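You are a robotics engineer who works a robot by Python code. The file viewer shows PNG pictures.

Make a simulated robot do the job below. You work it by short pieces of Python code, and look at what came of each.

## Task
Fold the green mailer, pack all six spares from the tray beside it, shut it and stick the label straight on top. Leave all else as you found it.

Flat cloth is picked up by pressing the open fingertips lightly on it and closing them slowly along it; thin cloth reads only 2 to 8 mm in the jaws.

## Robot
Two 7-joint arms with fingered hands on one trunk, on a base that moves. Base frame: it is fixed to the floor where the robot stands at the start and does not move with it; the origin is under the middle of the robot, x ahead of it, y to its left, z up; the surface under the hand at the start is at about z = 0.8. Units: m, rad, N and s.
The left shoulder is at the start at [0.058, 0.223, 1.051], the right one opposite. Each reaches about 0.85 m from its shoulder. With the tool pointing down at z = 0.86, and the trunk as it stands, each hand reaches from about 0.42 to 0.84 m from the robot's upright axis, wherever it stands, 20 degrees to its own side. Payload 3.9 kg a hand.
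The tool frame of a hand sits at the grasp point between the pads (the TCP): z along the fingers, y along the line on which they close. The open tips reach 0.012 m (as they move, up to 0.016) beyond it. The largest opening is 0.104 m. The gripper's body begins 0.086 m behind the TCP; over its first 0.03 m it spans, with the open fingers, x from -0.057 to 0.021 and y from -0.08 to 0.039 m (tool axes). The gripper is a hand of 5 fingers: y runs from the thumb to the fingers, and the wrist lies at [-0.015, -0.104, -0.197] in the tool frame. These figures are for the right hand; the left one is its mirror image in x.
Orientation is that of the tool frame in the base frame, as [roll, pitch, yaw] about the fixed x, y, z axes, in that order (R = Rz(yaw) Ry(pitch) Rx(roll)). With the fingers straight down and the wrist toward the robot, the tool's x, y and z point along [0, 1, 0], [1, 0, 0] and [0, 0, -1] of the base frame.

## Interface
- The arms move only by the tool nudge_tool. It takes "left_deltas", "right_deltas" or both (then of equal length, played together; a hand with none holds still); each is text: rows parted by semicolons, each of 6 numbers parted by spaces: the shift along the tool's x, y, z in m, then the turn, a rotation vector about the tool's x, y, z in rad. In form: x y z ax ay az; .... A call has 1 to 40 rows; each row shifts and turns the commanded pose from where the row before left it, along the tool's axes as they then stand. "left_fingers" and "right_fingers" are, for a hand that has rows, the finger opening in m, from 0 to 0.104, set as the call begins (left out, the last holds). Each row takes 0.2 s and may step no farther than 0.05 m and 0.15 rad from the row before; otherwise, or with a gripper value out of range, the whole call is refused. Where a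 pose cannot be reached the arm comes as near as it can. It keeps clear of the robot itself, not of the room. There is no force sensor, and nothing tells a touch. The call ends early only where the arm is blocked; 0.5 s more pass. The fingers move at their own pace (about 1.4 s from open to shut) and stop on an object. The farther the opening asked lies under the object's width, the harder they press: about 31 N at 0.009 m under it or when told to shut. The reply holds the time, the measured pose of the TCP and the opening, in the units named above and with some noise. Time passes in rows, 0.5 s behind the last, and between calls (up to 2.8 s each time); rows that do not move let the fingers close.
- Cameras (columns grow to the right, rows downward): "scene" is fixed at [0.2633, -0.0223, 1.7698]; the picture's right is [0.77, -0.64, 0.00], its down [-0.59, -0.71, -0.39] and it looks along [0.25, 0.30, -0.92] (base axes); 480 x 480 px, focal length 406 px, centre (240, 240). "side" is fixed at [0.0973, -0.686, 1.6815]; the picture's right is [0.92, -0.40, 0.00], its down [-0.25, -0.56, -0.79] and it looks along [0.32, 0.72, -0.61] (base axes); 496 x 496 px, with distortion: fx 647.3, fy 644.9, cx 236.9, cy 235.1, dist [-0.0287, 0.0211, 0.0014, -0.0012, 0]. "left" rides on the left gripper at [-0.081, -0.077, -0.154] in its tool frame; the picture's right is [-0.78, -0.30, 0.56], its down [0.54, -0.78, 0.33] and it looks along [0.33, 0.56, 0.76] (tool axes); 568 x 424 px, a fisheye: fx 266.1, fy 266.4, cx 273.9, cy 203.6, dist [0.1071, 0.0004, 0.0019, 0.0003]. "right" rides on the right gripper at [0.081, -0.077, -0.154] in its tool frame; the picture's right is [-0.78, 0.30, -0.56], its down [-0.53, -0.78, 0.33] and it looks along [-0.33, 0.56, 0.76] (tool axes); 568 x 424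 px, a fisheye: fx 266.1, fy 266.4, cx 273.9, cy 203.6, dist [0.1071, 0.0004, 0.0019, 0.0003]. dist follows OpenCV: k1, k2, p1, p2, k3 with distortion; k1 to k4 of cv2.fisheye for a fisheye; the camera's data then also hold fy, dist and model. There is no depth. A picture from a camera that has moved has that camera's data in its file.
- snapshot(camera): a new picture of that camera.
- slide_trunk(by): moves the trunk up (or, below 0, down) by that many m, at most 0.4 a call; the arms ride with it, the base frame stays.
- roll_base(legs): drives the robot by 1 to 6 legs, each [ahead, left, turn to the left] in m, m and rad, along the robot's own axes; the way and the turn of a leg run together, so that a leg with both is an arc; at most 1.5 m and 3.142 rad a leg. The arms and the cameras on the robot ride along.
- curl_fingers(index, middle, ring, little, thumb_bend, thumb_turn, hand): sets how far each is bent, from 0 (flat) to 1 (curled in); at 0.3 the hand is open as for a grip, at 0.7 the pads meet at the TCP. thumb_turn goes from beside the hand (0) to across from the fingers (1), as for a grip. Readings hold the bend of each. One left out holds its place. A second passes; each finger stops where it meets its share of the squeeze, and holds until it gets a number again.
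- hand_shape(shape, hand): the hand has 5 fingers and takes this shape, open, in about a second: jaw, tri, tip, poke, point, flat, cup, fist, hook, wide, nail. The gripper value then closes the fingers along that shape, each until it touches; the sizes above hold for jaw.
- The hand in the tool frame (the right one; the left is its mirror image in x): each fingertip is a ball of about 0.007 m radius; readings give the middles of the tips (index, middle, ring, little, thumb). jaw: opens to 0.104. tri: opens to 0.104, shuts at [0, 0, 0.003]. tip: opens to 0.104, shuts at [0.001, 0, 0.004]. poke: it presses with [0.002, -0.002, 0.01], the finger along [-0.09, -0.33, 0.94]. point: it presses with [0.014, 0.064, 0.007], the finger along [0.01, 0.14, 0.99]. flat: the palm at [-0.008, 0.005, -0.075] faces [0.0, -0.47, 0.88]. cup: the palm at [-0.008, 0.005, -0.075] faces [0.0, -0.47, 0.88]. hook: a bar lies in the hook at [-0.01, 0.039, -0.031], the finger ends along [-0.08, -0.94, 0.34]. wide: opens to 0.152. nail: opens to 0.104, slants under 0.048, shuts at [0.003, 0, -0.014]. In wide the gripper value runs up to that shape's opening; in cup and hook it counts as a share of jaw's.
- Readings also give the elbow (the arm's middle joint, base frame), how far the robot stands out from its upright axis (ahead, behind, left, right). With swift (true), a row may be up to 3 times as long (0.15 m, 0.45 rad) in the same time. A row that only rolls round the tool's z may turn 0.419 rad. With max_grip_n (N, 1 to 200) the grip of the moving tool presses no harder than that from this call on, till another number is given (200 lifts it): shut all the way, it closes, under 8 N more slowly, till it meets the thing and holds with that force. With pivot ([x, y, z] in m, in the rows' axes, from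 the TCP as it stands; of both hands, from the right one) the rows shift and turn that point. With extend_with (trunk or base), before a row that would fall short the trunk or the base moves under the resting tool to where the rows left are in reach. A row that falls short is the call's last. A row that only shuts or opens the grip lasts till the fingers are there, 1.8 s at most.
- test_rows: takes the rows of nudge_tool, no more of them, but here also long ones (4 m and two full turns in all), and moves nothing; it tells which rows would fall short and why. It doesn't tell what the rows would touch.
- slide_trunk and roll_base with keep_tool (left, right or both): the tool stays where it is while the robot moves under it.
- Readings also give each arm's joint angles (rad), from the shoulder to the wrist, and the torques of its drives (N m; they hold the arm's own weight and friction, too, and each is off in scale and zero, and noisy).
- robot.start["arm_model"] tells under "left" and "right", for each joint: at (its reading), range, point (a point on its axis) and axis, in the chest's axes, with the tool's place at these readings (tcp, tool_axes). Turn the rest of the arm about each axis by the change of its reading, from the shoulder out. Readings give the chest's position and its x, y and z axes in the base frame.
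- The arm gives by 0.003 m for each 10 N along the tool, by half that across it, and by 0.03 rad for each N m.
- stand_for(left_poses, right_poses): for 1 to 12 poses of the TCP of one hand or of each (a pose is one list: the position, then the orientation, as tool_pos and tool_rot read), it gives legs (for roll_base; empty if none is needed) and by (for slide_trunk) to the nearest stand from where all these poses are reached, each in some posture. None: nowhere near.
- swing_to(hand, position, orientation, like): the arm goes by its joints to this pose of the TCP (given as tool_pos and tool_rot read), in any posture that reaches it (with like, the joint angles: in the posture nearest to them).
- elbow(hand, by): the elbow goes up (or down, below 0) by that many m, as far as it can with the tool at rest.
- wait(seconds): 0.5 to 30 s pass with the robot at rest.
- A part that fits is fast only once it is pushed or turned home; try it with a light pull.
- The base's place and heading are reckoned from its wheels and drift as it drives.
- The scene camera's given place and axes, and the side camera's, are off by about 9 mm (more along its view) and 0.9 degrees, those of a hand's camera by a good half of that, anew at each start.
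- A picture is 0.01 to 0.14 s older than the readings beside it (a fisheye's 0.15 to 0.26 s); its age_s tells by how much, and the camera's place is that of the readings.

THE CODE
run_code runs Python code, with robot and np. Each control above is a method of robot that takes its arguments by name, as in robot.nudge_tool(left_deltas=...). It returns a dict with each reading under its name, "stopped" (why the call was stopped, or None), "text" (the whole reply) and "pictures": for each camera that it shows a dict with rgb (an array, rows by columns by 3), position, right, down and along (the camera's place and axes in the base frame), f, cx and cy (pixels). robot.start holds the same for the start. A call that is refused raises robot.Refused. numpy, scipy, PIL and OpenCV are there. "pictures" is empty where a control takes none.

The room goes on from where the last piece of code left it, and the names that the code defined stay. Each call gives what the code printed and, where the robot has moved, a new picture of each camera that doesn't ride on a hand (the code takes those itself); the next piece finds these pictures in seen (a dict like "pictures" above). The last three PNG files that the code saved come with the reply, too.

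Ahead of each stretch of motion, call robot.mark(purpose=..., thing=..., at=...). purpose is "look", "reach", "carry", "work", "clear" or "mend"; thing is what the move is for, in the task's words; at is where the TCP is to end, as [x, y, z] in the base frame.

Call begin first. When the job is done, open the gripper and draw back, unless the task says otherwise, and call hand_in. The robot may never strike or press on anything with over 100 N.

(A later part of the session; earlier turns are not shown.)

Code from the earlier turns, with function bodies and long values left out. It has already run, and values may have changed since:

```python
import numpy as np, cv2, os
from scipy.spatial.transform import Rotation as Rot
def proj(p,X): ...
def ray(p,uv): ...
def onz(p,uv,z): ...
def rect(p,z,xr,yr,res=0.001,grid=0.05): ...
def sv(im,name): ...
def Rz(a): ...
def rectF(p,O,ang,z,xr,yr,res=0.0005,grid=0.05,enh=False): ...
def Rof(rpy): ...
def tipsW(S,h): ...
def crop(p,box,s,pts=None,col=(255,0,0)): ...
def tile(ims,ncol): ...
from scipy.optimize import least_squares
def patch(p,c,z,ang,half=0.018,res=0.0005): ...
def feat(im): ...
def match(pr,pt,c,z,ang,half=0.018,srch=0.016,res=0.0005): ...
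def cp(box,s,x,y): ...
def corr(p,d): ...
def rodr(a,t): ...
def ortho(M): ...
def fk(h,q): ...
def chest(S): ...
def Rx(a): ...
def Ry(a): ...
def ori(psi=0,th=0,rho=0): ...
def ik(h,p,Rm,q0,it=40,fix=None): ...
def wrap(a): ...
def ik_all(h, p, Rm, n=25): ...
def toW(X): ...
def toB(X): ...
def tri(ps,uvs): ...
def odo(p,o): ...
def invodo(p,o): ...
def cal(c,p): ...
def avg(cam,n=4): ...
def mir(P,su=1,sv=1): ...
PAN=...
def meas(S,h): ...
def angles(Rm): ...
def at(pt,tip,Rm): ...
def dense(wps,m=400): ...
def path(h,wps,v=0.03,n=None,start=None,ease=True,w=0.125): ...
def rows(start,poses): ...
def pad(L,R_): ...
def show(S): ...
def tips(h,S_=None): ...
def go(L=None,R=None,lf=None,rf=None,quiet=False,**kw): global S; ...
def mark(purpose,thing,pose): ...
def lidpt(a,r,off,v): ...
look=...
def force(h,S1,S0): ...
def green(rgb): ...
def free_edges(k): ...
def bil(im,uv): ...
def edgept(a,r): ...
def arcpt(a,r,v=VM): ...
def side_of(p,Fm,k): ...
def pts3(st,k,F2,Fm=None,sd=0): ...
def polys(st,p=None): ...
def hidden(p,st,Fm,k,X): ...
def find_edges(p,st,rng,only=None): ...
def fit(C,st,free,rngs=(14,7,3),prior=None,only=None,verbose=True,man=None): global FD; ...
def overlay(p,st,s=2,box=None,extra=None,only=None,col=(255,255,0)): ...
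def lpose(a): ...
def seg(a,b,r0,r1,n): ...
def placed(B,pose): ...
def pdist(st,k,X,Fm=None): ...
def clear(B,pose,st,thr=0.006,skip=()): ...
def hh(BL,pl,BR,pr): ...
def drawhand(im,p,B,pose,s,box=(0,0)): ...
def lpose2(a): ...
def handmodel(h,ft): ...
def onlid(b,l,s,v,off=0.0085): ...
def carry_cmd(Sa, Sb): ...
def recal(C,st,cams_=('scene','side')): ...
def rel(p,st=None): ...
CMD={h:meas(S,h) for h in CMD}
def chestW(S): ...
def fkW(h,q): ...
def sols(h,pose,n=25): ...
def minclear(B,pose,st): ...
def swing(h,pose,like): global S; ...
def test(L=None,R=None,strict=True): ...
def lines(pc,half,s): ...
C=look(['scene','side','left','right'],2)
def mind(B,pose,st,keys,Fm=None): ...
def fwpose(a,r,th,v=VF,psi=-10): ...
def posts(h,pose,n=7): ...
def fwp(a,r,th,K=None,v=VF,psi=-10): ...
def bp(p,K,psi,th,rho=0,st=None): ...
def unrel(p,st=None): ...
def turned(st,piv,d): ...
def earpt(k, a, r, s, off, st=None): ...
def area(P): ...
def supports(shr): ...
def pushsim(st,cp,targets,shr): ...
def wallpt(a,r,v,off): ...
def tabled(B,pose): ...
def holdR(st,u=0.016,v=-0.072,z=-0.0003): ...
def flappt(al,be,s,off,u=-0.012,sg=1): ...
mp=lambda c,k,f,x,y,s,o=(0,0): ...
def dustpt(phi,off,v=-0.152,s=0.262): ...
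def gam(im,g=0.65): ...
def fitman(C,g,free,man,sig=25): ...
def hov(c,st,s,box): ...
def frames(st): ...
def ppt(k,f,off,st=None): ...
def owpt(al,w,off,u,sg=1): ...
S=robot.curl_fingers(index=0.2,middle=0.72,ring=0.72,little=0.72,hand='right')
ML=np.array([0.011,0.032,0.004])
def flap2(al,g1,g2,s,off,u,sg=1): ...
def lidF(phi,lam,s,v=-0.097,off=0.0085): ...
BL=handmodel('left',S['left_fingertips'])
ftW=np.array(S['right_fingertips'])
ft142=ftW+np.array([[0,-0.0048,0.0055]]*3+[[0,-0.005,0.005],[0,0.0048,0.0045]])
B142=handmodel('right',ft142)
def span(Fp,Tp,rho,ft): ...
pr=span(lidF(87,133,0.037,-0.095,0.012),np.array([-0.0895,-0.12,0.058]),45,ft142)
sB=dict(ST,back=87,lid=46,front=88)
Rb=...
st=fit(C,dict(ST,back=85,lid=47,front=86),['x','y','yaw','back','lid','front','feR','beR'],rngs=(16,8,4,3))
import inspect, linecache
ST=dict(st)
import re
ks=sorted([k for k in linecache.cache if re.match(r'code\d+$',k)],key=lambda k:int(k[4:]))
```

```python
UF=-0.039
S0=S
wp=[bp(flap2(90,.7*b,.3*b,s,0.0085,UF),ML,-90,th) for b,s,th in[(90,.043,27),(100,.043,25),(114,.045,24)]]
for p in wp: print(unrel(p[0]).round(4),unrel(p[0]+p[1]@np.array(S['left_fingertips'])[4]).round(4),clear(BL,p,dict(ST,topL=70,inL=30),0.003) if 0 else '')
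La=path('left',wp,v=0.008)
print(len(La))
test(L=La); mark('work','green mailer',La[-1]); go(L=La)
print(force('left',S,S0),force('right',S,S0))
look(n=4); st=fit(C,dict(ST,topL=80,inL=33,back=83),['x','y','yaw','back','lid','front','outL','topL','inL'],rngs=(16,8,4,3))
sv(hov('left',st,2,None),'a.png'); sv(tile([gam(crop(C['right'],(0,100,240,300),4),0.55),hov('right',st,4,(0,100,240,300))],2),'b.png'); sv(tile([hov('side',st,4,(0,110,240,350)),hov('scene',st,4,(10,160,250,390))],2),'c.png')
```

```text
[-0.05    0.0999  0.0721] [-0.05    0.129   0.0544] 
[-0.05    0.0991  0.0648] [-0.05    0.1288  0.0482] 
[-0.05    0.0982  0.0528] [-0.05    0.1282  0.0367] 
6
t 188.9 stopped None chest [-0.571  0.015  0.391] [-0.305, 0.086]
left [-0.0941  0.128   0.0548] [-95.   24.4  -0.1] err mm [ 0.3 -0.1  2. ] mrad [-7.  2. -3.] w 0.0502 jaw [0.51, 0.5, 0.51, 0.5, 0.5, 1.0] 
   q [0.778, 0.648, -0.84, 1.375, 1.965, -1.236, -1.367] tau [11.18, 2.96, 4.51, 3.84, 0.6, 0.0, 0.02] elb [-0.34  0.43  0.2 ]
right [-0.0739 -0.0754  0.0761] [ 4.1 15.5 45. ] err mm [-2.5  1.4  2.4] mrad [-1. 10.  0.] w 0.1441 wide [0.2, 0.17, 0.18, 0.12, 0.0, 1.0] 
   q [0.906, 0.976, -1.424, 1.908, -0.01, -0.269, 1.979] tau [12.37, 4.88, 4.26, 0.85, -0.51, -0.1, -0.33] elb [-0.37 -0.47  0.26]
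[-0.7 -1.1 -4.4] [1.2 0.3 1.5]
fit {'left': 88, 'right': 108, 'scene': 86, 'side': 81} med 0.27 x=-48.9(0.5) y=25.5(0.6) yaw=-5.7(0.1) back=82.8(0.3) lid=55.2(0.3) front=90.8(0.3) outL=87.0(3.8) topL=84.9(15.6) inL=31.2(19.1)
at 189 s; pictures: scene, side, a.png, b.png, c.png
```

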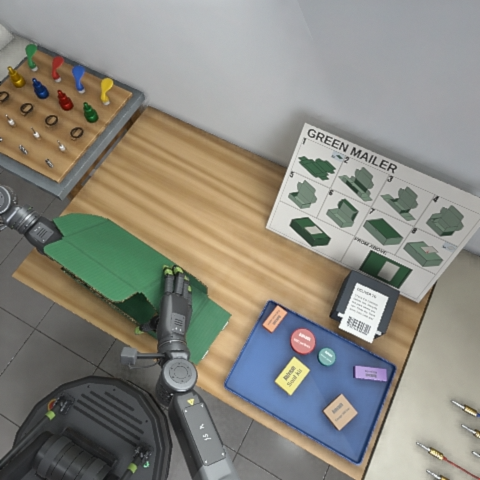

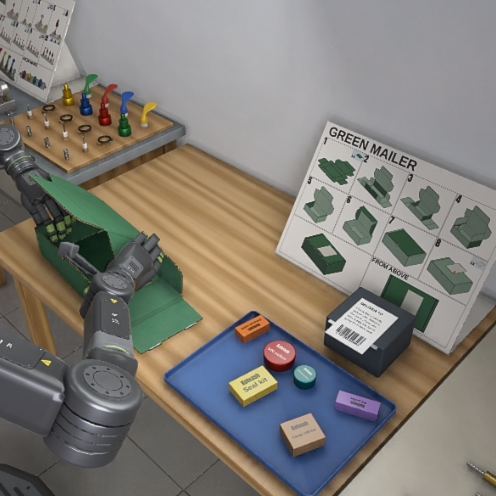

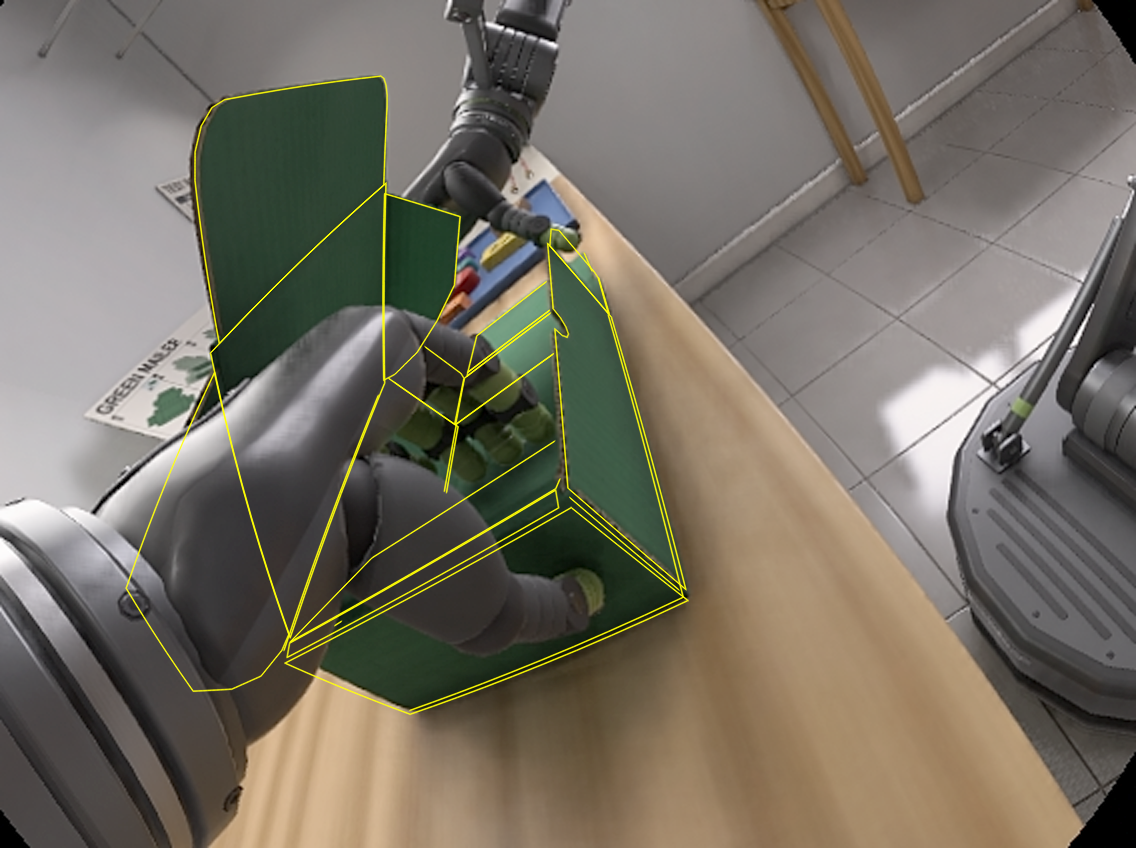

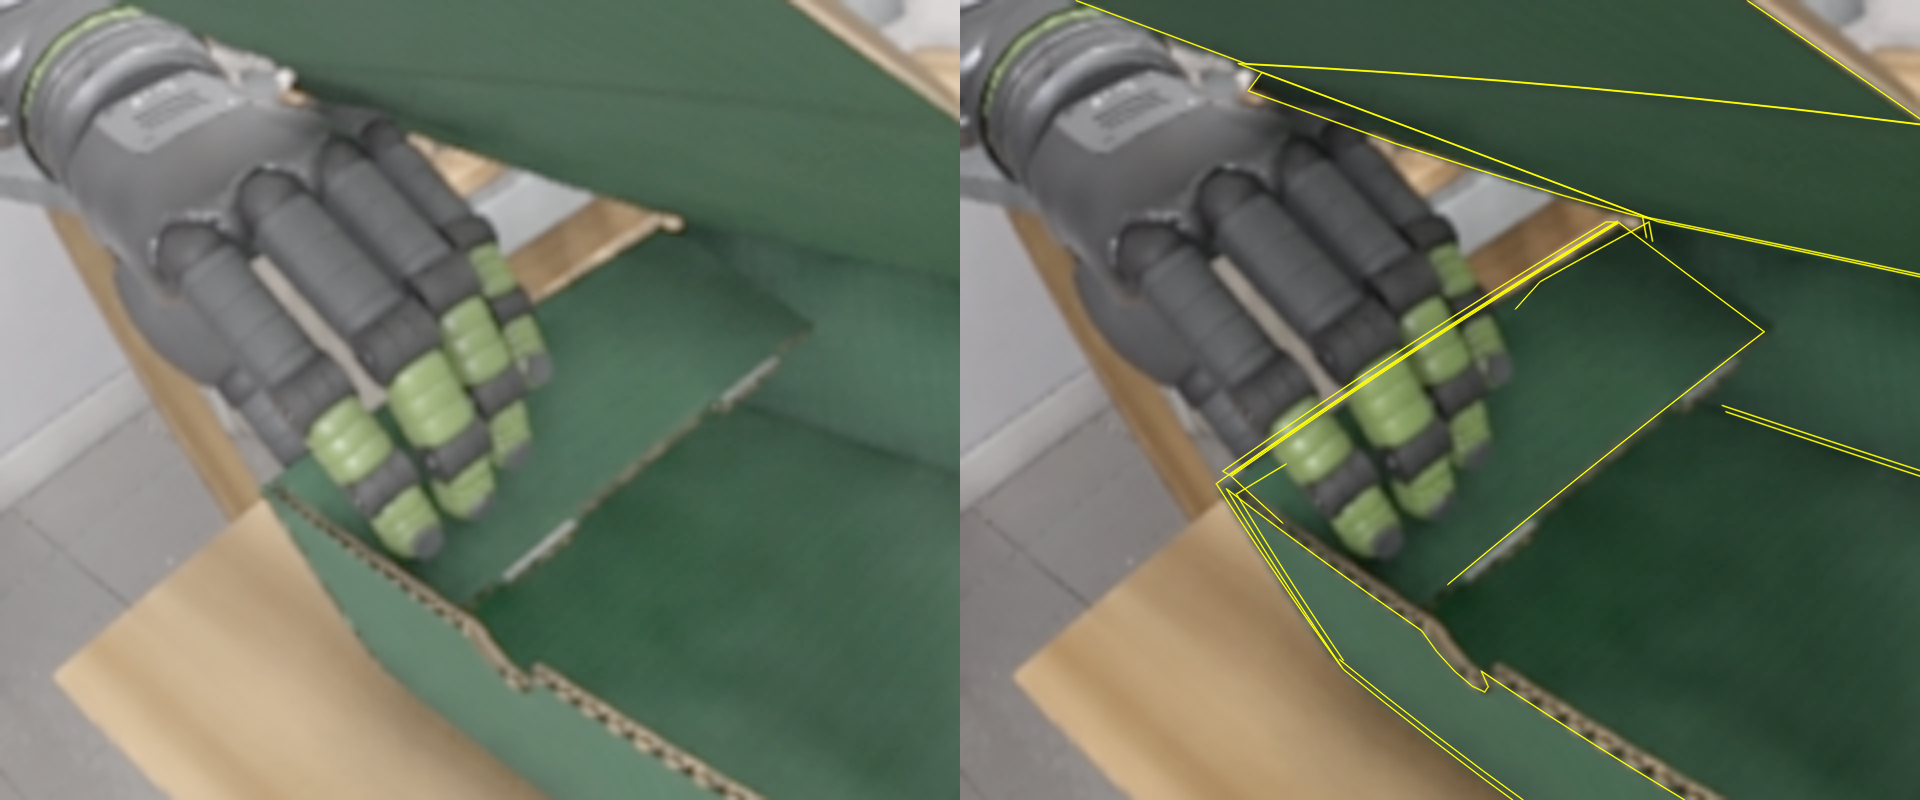

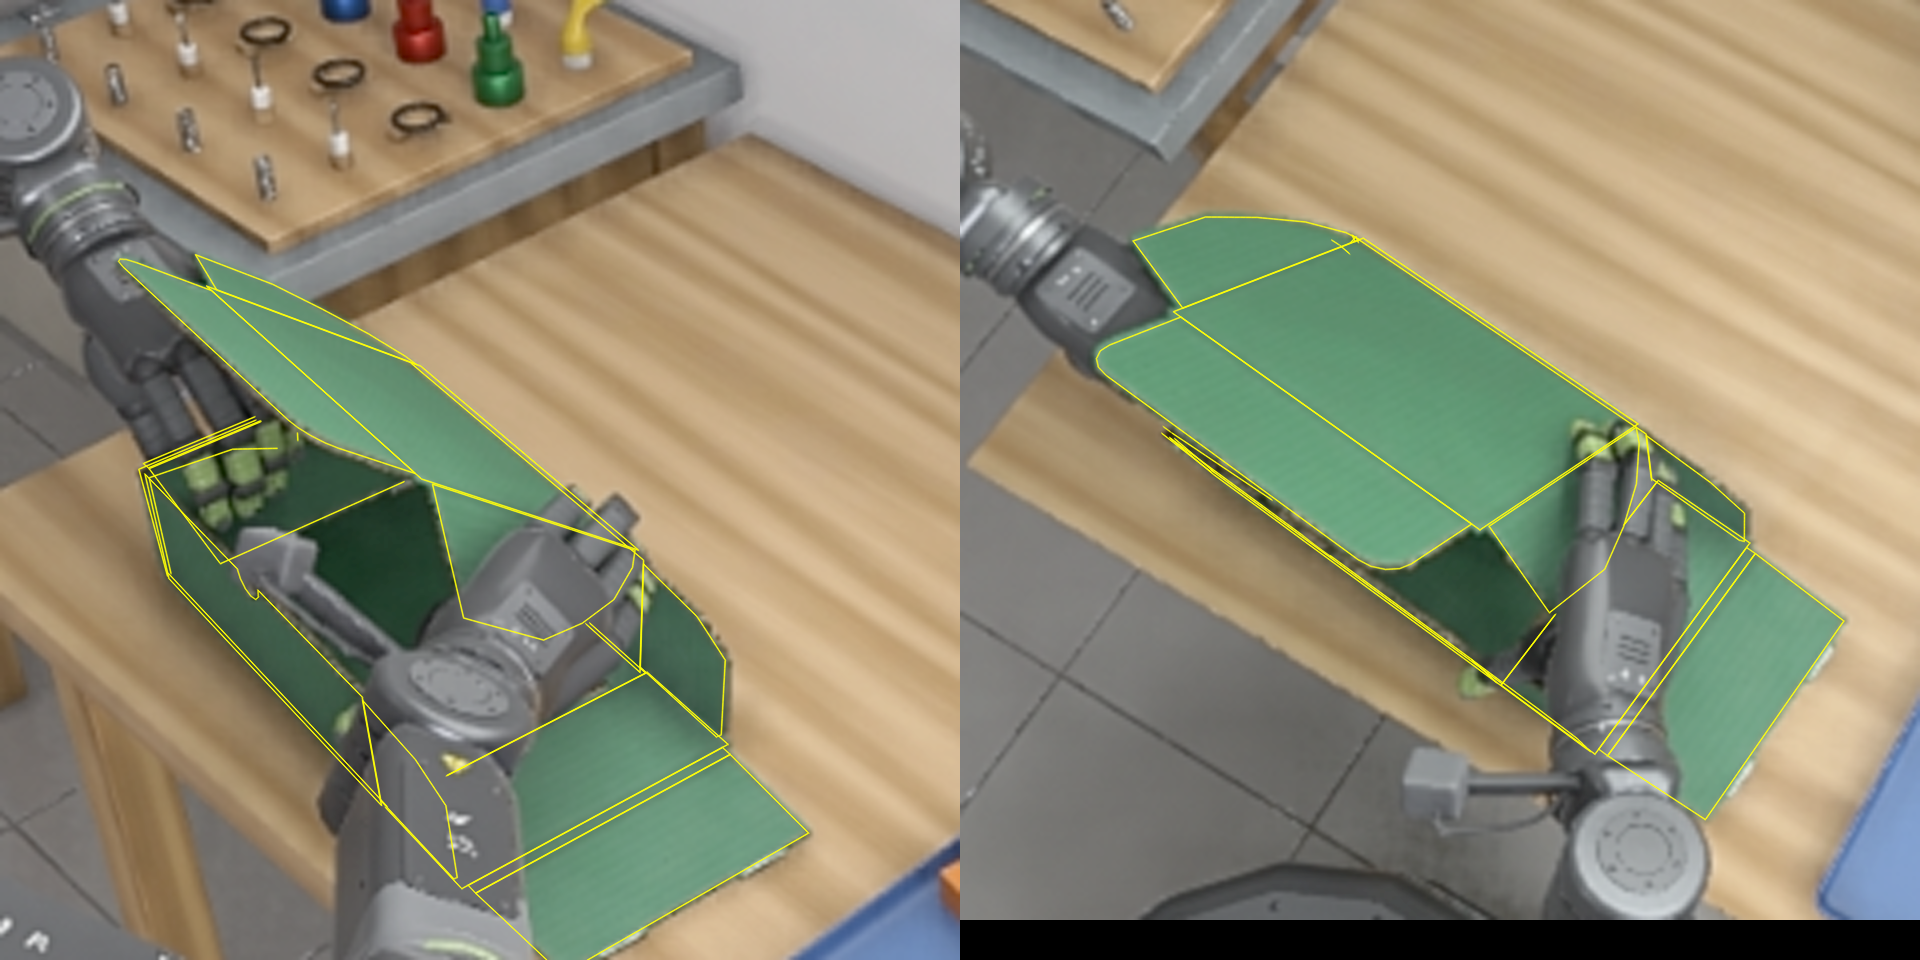

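```python
ST=dict(st); ST.update(outL=90,topL=83,inL=31)
def ftJ(w,h='left'):
    a=np.array([[0.006,0.059,0.003],[-0.011,0.059,0.004],[-0.028,0.06,0],[-0.043,0.057,-0.019],[0,-0.06,0.002]]); b=np.array([[0.006,0.007,0.004],[-0.011,0.007,0.004],[-0.027,0.008,0],[-0.042,0.01,-0.012],[0,-0.008,0.003]])
    f=b+(a-b)*w/0.104
    return f*([-1,1,1] if h=='left' else [1,1,1])
print(np.array(S['left_fingertips']),ftJ(0.05))
print(clear(handmodel('left',S['left_fingertips']),meas(S,'left'),ST,0.008))
for b,s,w in[(135,.043,.042),(150,.042,.031),(165,.042,.02),(180,.042,.009)]:
    for th in(28,20,12,5):
        ft=ftJ(w); p=bp(flap2(90,min(90,.6*b),b-min(90,.6*b),s,0.0085,UF),ft[1],-90,th); s2=dict(ST,topL=min(90,.6*b),inL=b-min(90,.6*b))
        print(b,th,unrel(p[0]+p[1]@ft[1]).round(3),unrel(p[0]+p[1]@ft[4]).round(3),clear(handmodel('left',ft),p,s2,0.004))
```

```text
[[-0.006   0.0319  0.0035]
 [ 0.0112  0.0326  0.0037]
 [ 0.0268  0.033  -0.0002]
 [ 0.0432  0.035  -0.0121]
 [ 0.0008 -0.0321  0.0028]] [[-0.006       0.032       0.00351923]
 [ 0.011       0.032       0.004     ]
 [ 0.02748077  0.033       0.        ]
 [ 0.04248077  0.03259615 -0.01536538]
 [-0.         -0.033       0.00251923]]
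['index_tip/front 6', 'index_tip/inL 2', 'index/front 7', 'middle_tip/inL 3', 'ring_tip/inL 6', 'thumb_tip/feL 1', 'thumb_tip/outL -2', 'palm/lid 6', 'palm/duL -7']
135 28 [-0.039  0.075  0.048] [-0.05   0.126  0.023] ['index_tip/inL -0', 'middle_tip/inL -0', 'ring_tip/inL 2', 'thumb_tip/feL 2', 'thumb_tip/outL -1']
135 20 [-0.039  0.075  0.048] [-0.05  0.13  0.03] ['index_tip/inL -0', 'middle_tip/inL -0', 'ring_tip/inL 2', 'thumb_tip/outL 2', 'palm/duL -6']
135 12 [-0.039  0.075  0.048] [-0.05   0.132  0.038] ['index_tip/inL -0', 'middle_tip/inL -0', 'ring_tip/inL 3', 'thumb_tip/outL 4', 'palm/lid 3', 'palm/duL -17', 'wrist/duL 1']
135 5 [-0.039  0.075  0.048] [-0.05   0.132  0.045] ['index_tip/inL -0', 'middle_tip/inL -0', 'ring_tip/inL 3', 'palm/lid -4', 'palm/duL -19', 'wrist/duL 1']
150 28 [-0.039  0.083  0.039] [-0.05   0.125  0.019] ['index_tip/inL -0', 'middle_tip/inL -0', 'ring_tip/inL 1', 'little_tip/inL 2', 'thumb_tip/feL 0', 'thumb_tip/outL -3']
150 20 [-0.039  0.083  0.039] [-0.05   0.127  0.025] ['index_tip/inL -0', 'middle_tip/inL -0', 'ring_tip/inL 1', 'thumb_tip/feL 3', 'thumb_tip/outL -1', 'palm/duL -0']
150 12 [-0.039  0.083  0.039] [-0.05   0.129  0.031] ['index_tip/inL -0', 'middle_tip/inL -0', 'ring_tip/inL 2', 'thumb_tip/outL 1', 'palm/duL -14', 'wrist/duL 1']
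150 5 [-0.039  0.083  0.039] [-0.05   0.129  0.037] ['index_tip/inL -0', 'middle_tip/inL -0', 'ring_tip/inL 2', 'thumb_tip/outL 2', 'palm/lid 2', 'palm/duL -20', 'wrist/duL -2']
165 28 [-0.039  0.093  0.033] [-0.05   0.124  0.018] ['index_tip/inL -0', 'middle_tip/inL -0', 'ring_tip/inL -0', 'little_tip/inL -2', 'thumb_tip/feL -0', 'thumb_tip/outL -4']
165 20 [-0.039  0.093  0.033] [-0.05   0.126  0.022] ['index_tip/inL -0', 'middle_tip/inL -0', 'ring_tip/inL 0', 'little_tip/inL 0', 'thumb_tip/feL 2', 'thumb_tip/outL -2', 'palm/duL 4']
165 12 [-0.039  0.093  0.033] [-0.05   0.127  0.027] ['index_tip/inL -0', 'middle_tip/inL -0', 'ring_tip/inL 1', 'little_tip/inL 3', 'thumb_tip/feL 3', 'thumb_tip/outL -1', 'palm/duL -8', 'wrist/duL 3']
165 5 [-0.039  0.093  0.033] [-0.05   0.128  0.031] ['index_tip/inL -0', 'middle_tip/inL -0', 'ring_tip/inL 1', 'thumb_tip/feL 3', 'thumb_tip/outL -0', 'palm/duL -17', 'wrist/duL -2']
180 28 [-0.039  0.103  0.029] [-0.05   0.125  0.019] ['index_tip/feL 3', 'index_tip/inL -0', 'index/outL 4', 'index/topL -0', 'index/inL 0', 'middle_tip/feL 3', 'middle_tip/inL -0', 'middle/topL 1', 'middle/inL 1', 'ring_tip/feL 2', 'ring_tip/inL -1', 'ring/topL 2', 'ring/inL 2', 'little_tip/feL -3', 'little_tip/outL 1', 'little_tip/inL -6', 'little/feL 3', 'little/outL 3', 'little/topL -2', 'little/inL -3', 'thumb_tip/feL 1', 'thumb_tip/outL -3', 'thumb_tip/inL 4']
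180 20 [-0.039  0.103  0.029] [-0.05   0.126  0.022] ['index_tip/feL 3', 'index_tip/inL -0', 'middle_tip/feL 3', 'middle_tip/inL -0', 'ring_tip/feL 2', 'ring_tip/inL -1', 'little_tip/feL -0', 'little_tip/outL 3', 'little_tip/inL -4', 'little/topL 4', 'little/inL 3', 'thumb_tip/feL 2', 'thumb_tip/outL -2']
180 12 [-0.039  0.103  0.029] [-0.05   0.127  0.026] ['index_tip/feL 3', 'index_tip/inL -0', 'middle_tip/feL 3', 'middle_tip/inL -0', 'ring_tip/feL 3', 'ring_tip/inL -0', 'little_tip/feL 2', 'little_tip/inL -1', 'thumb_tip/feL 3', 'thumb_tip/outL -1', 'palm/duL -4']
180 5 [-0.039  0.103  0.029] [-0.05   0.127  0.028] ['index_tip/feL 3', 'index_tip/inL -0', 'middle_tip/feL 3', 'middle_tip/inL -0', 'ring_tip/feL 4', 'ring_tip/inL 0', 'little_tip/inL 1', 'thumb_tip/feL 3', 'thumb_tip/outL -0', 'palm/duL -14', 'wrist/duL -1']
at 189 s; pictures: none, as the robot has not moved
```

```python
def rollp(b,s,w,th,u=None,h='left',al=90):
    ft=ftJ(w,h); g1=min(90,.6*b); sg=1 if h=='left' else -1
    return bp(flap2(al,g1,b-g1,s,0.0085,UF if u is None else u,sg),ft[1],-90*sg,th)
S1=S
La=path('left',[rollp(126,.044,.044,23),rollp(138,.043,.040,21.5)],n=3)
Lb=path('left',[rollp(148,.043,.033,20),rollp(158,.042,.026,18.5)],n=3,start=La[-1])
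test(L=La+Lb); mark('work','green mailer',Lb[-1]); go(L=La,lf=0.040)
print(force('left',S,S0),force('right',S,S0))
e=(meas(S,'left')[0]-CMD['left'][0])
if abs(e[2])<0.0045:
    go(L=Lb,lf=0.026); print(force('left',S,S0),force('right',S,S0))
look(n=4); st=fit(C,dict(ST,topL=90,inL=68,back=84),['x','y','yaw','back','lid','front','outL','inL'],rngs=(16,8,4,3))
sv(hov('left',st,2,None),'a.png'); sv(tile([gam(crop(C['right'],(0,100,240,300),4),0.55),hov('right',st,4,(0,100,240,300))],2),'b.png'); sv(tile([hov('side',st,4,(0,110,240,350)),hov('scene',st,4,(10,160,250,390))],2),'c.png')
```

```text
t 190.0 stopped None chest [-0.571  0.015  0.391] [-0.305, 0.086]
left [-0.0888  0.1312  0.0425] [-95.8  21.8   0. ] err mm [-0.4 -2.1  2.6] mrad [-5.  1. -2.] w 0.0416 jaw [0.55, 0.54, 0.56, 0.57, 0.54, 1.0] 
   q [0.801, 0.627, -0.862, 1.326, 1.93, -1.258, -1.388] tau [12.42, 4.03, 5.1, 3.49, 0.42, 0.44, -0.03] elb [-0.34  0.42  0.21]
right [-0.0718 -0.0773  0.0756] [ 4.1 15.7 44.9] err mm [-0.5 -0.5  1.9] mrad [-2.  6.  1.] w 0.1419 wide [0.2, 0.18, 0.18, 0.13, 0.0, 1.0] 
   q [0.901, 0.974, -1.419, 1.904, -0.014, -0.267, 1.979] tau [11.79, 3.92, 4.45, 1.8, -0.49, 0.1, -0.24] elb [-0.37 -0.47  0.26]
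[ 1.4  0.1 -3.8] [0.7 1.8 1.8]
t 191.4 stopped None chest [-0.571  0.015  0.391] [-0.305, 0.086]
left [-0.0875  0.1387  0.0333] [-96.2  18.5   0.1] err mm [0.4 0.4 0.1] mrad [ 0. -2. -7.] w 0.03 jaw [0.61, 0.6, 0.58, 0.61, 0.59, 1.0] 
   q [0.813, 0.632, -0.883, 1.332, 1.885, -1.257, -1.367] tau [12.78, 2.82, 5.59, 3.93, 1.03, 0.52, -0.06] elb [-0.33  0.42  0.21]
right [-0.0712 -0.077   0.0752] [ 4.2 15.7 45. ] err mm [ 0.2 -0.2  1.5] mrad [-1.  6.  4.] w 0.1419 wide [0.2, 0.18, 0.18, 0.13, 0.0, 1.0] 
   q [0.899, 0.974, -1.417, 1.902, -0.017, -0.265, 1.979] tau [11.63, 3.63, 4.74, 2.15, -0.47, 0.19, -0.1] elb [-0.37 -0.47  0.26]
[ 1.2 -1.5 -2.2] [0.6 2.1 2.4]
fit {'left': 95, 'right': 87, 'scene': 102, 'side': 94} med 0.33 x=-45.7(0.5) y=20.2(0.6) yaw=-5.0(0.1) back=86.1(0.4) lid=54.8(0.4) front=90.6(0.3) outL=86.1(3.7) inL=76.8(5.2)
at 192 s; pictures: scene, side, a.png, b.png, c.png
```

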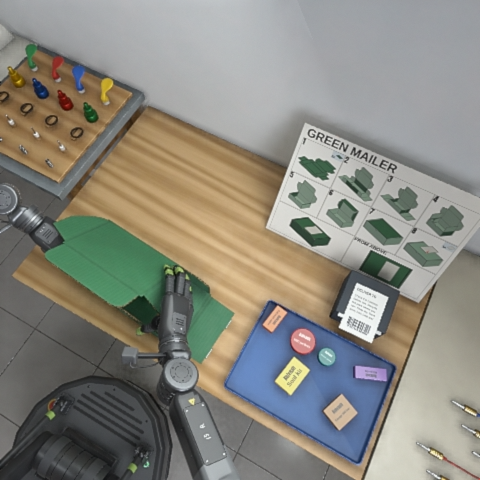

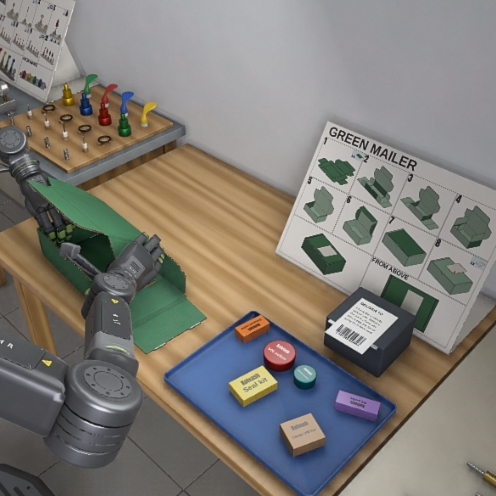

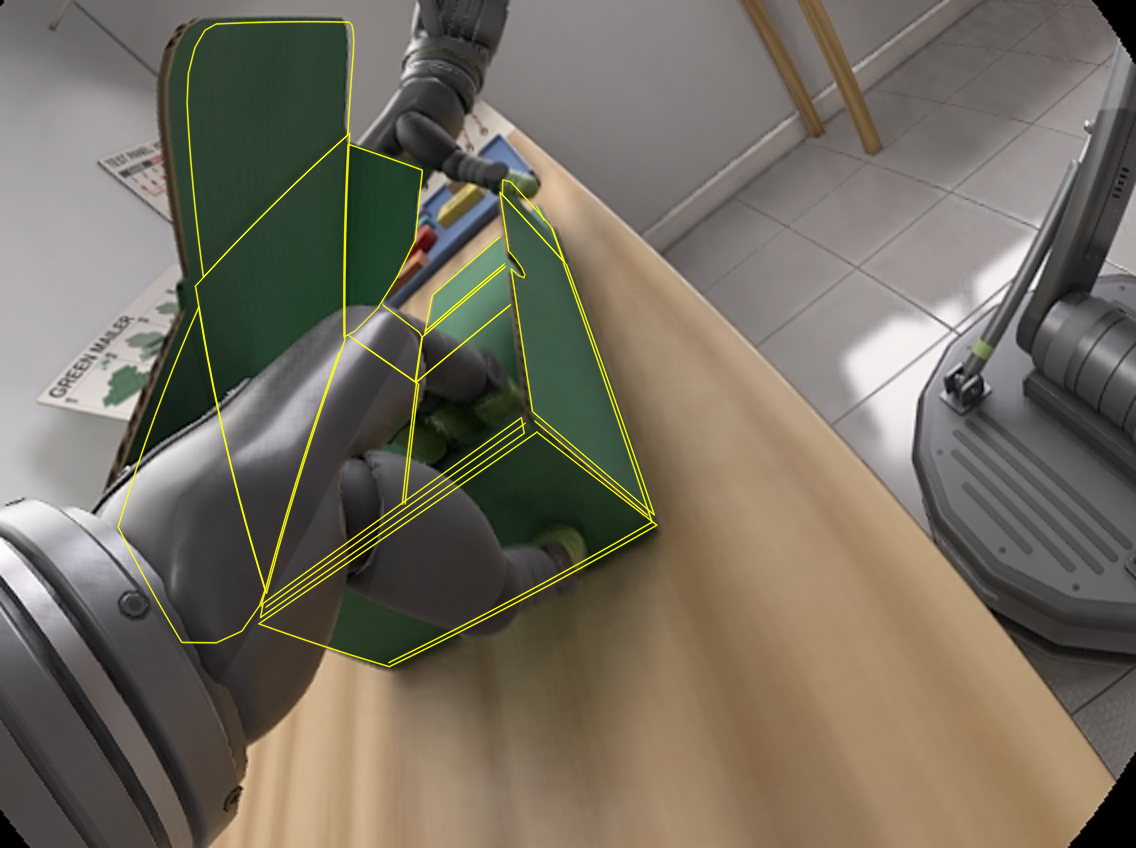

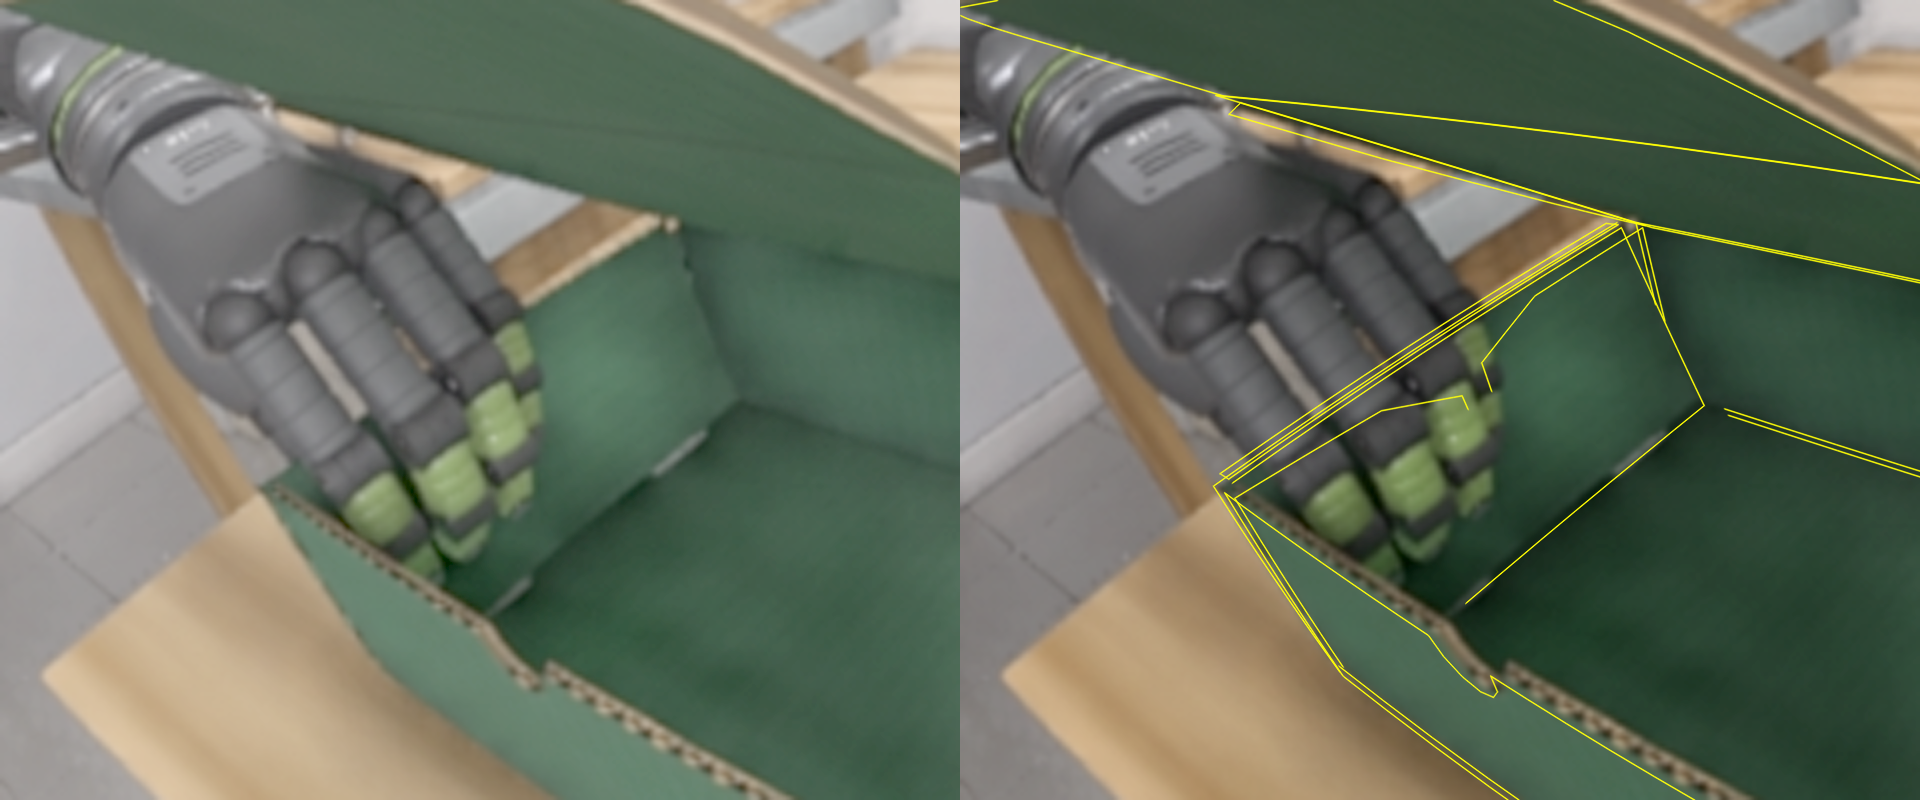

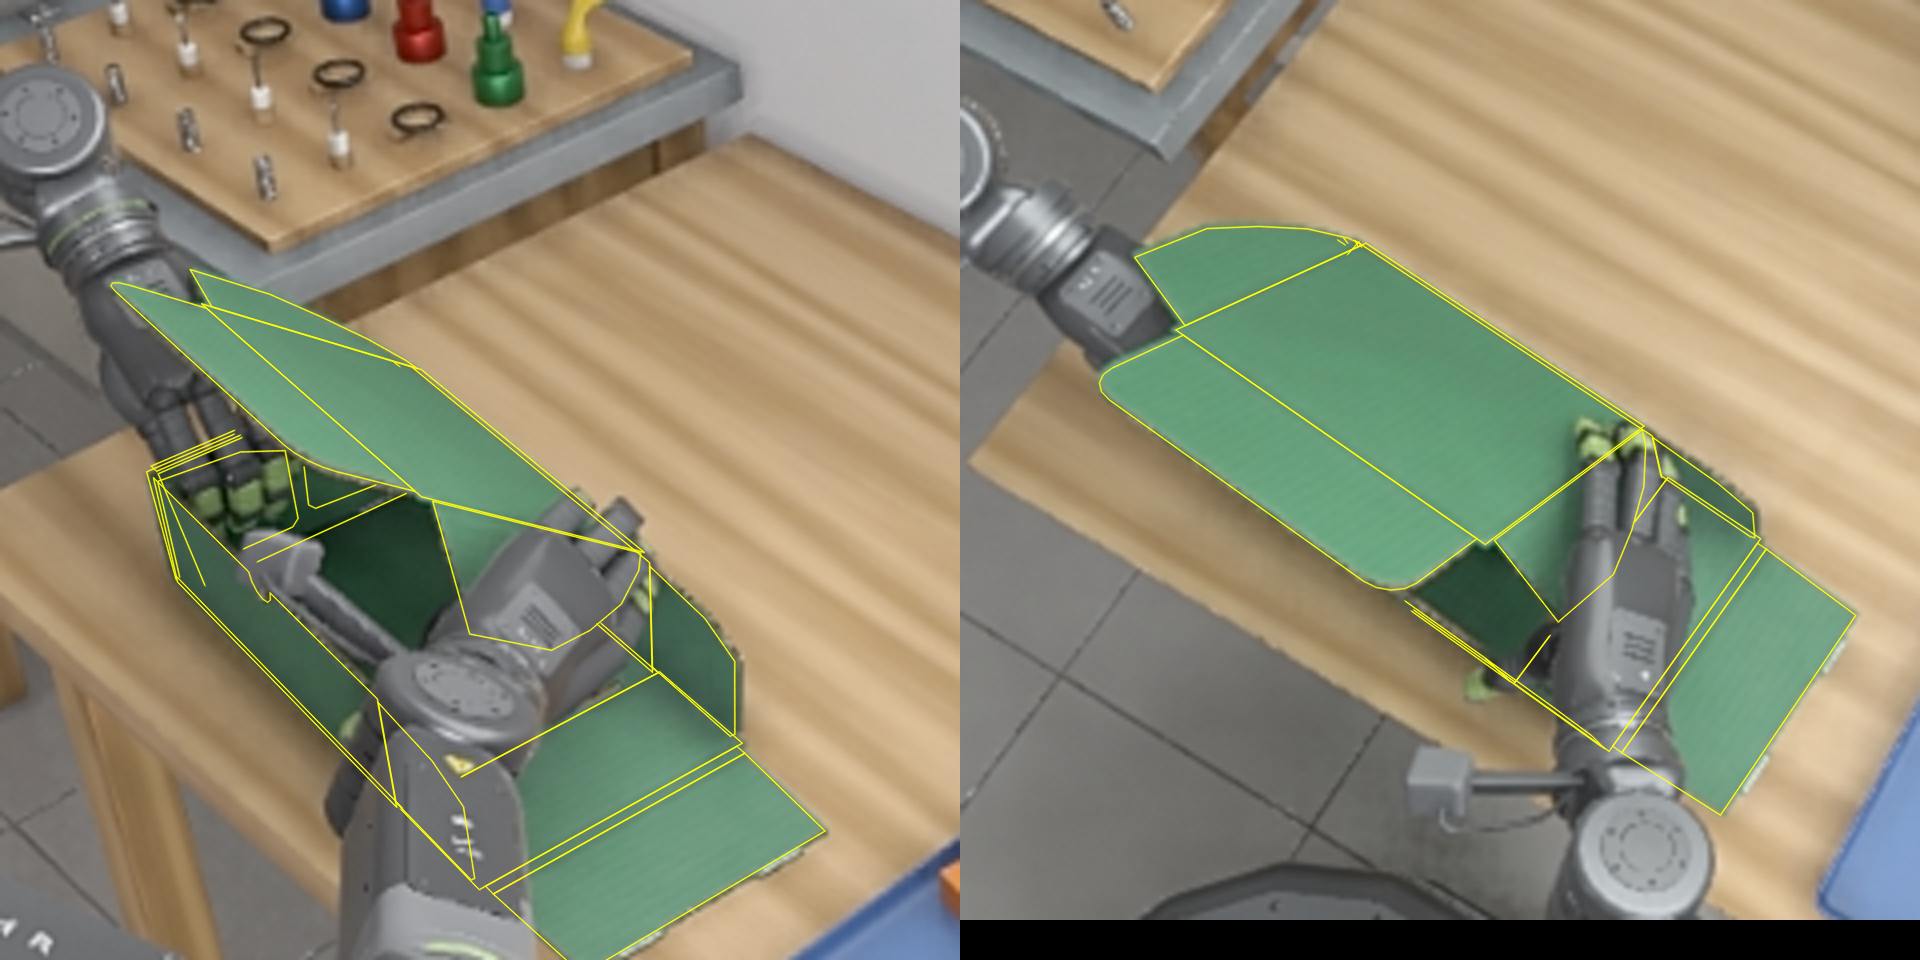

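```python
ST=dict(st); ST.update(outL=90,topL=90,inL=90)
print(unrel(tips('left')).round(4))
p=bp((-0.050,0.1160,0.0315),(0,0,0.003),-90,14)
La=path('left',[p],n=3)+[p]
test(L=La); mark('work','green mailer',La[-1]); go(L=La,lf=0.0,max_grip_n=20)
print(force('left',S,S0),force('right',S,S0)); print(S['text'])
look(n=4); st=fit(C,dict(ST),['x','y','yaw','back','lid','front','outL','inL','tuck'],rngs=(12,6,3))
print(unrel(tips('left'),st).round(4))
sv(hov('left',st,2,None),'a.png'); sv(tile([gam(crop(C['right'],(0,100,240,300),4),0.55),hov('right',st,4,(0,100,240,300))],2),'b.png'); sv(tile([hov('side',st,4,(0,110,240,350)),hov('scene',st,4,(10,160,250,390))],2),'c.png')
```

```text
[[-0.0588  0.0947  0.0371]
 [-0.041   0.0949  0.0373]
 [-0.0249  0.0914  0.0398]
 [-0.0091  0.098   0.052 ]
 [-0.0513  0.1311  0.0256]]
t 193.3 stopped None chest [-0.57   0.014  0.39 ] [-0.305, 0.086]
left [-0.0856  0.14    0.0335] [-95.3  14.    0. ] err mm [-0.2 -0.8 -0.9] mrad [ 1. -0. -5.] w 0.0109 jaw [0.69, 0.68, 0.65, 0.67, 0.66, 1.0] 
   q [0.845, 0.635, -0.918, 1.363, 1.815, -1.244, -1.292] tau [15.01, 2.48, 7.06, 4.08, 1.19, 0.71, 0.0] elb [-0.33  0.42  0.21]
right [-0.0707 -0.0771  0.0744] [ 3.9 16.  44.8] err mm [ 0.7 -0.3  0.7] mrad [-4.  2. -3.] w 0.1416 wide [0.19, 0.18, 0.16, 0.14, 0.0, 1.0] 
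   q [0.89, 0.974, -1.407, 1.902, -0.028, -0.269, 1.981] tau [11.5, 2.53, 4.04, 3.37, -0.29, 0.75, -0.13] elb [-0.38 -0.47  0.26]
[ 2.3 -0.5  1. ] [-1.5  3.7  2.6]
time: 193.3
left_tool_pos: [0.1686, 0.4762, 0.8345]
left_tool_rot: [2.898, 0.0, 0.281]
left_gripper_width: 0.0109
left_shape: jaw
left_bend: [0.69, 0.68, 0.65, 0.67, 0.66, 1.0]
left_fingertips: [[-0.0059, 0.01, 0.0033], [0.0113, 0.0112, 0.0026], [0.0268, 0.0152, -0.0004], [0.042, 0.0149, -0.0125], [0.0005, -0.009, 0.0024]]
left_joint angles: [0.845, 0.635, -0.918, 1.363, 1.815, -1.244, -1.292]
left_joint torques: [15.01, 2.48, 7.06, 4.08, 1.19, 0.71, 0.0]
left_elbow: [-0.1576, 0.6519, 1.012]
right_tool_pos: [0.2616, 0.2794, 0.8754]
right_tool_rot: [2.758, -0.744, 2.279]
right_gripper_width: 0.1416
right_shape: wide
right_bend: [0.19, 0.18, 0.16, 0.14, 0.0, 1.0]
right_fingertips: [[0.0063, 0.0759, -0.0098], [-0.0111, 0.0795, -0.0102], [-0.0279, 0.0791, -0.0124], [-0.0428, 0.0681, -0.0276], [0.0005, -0.0783, -0.0091]]
right_joint angles: [0.89, 0.974, -1.407, 1.902, -0.028, -0.269, 1.981]
right_joint torques: [11.5, 2.53, 4.04, 3.37, -0.29, 0.75, -0.13]
right_elbow: [0.1195, -0.194, 1.065]
left joints allow a turn about the tool's z of: [2.094, -3.665]
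trunk travel left (down, up): [-0.305, 0.086]
robot x, y, heading: [-0.2201, 0.1894, 0.38]
stands out: [0.57, 0.364, 0.484, 0.554]
chest position: [-0.2371, 0.1825, 1.1913]
chest axes: [[0.9277, 0.3722, -0.0291], [-0.3723, 0.9281, 0.0002], [0.027, 0.0106, 0.9996]]
fit {'left': 82, 'right': 77, 'scene': 105, 'side': 106} med 0.37 x=-43.5(0.5) y=18.8(0.6) yaw=-5.3(0.1) back=85.9(0.4) lid=56.1(0.5) front=90.3(0.3) outL=80.3(3.8) inL=102.7(2.3) tuck=1.1(0.6)
[[-0.0591  0.1063  0.0327]
 [-0.0418  0.1053  0.0337]
 [-0.0263  0.1022  0.0376]
 [-0.0111  0.1054  0.0492]
 [-0.0527  0.125   0.029 ]]
at 193 s; pictures: scene, side, a.png, b.png, c.png
```

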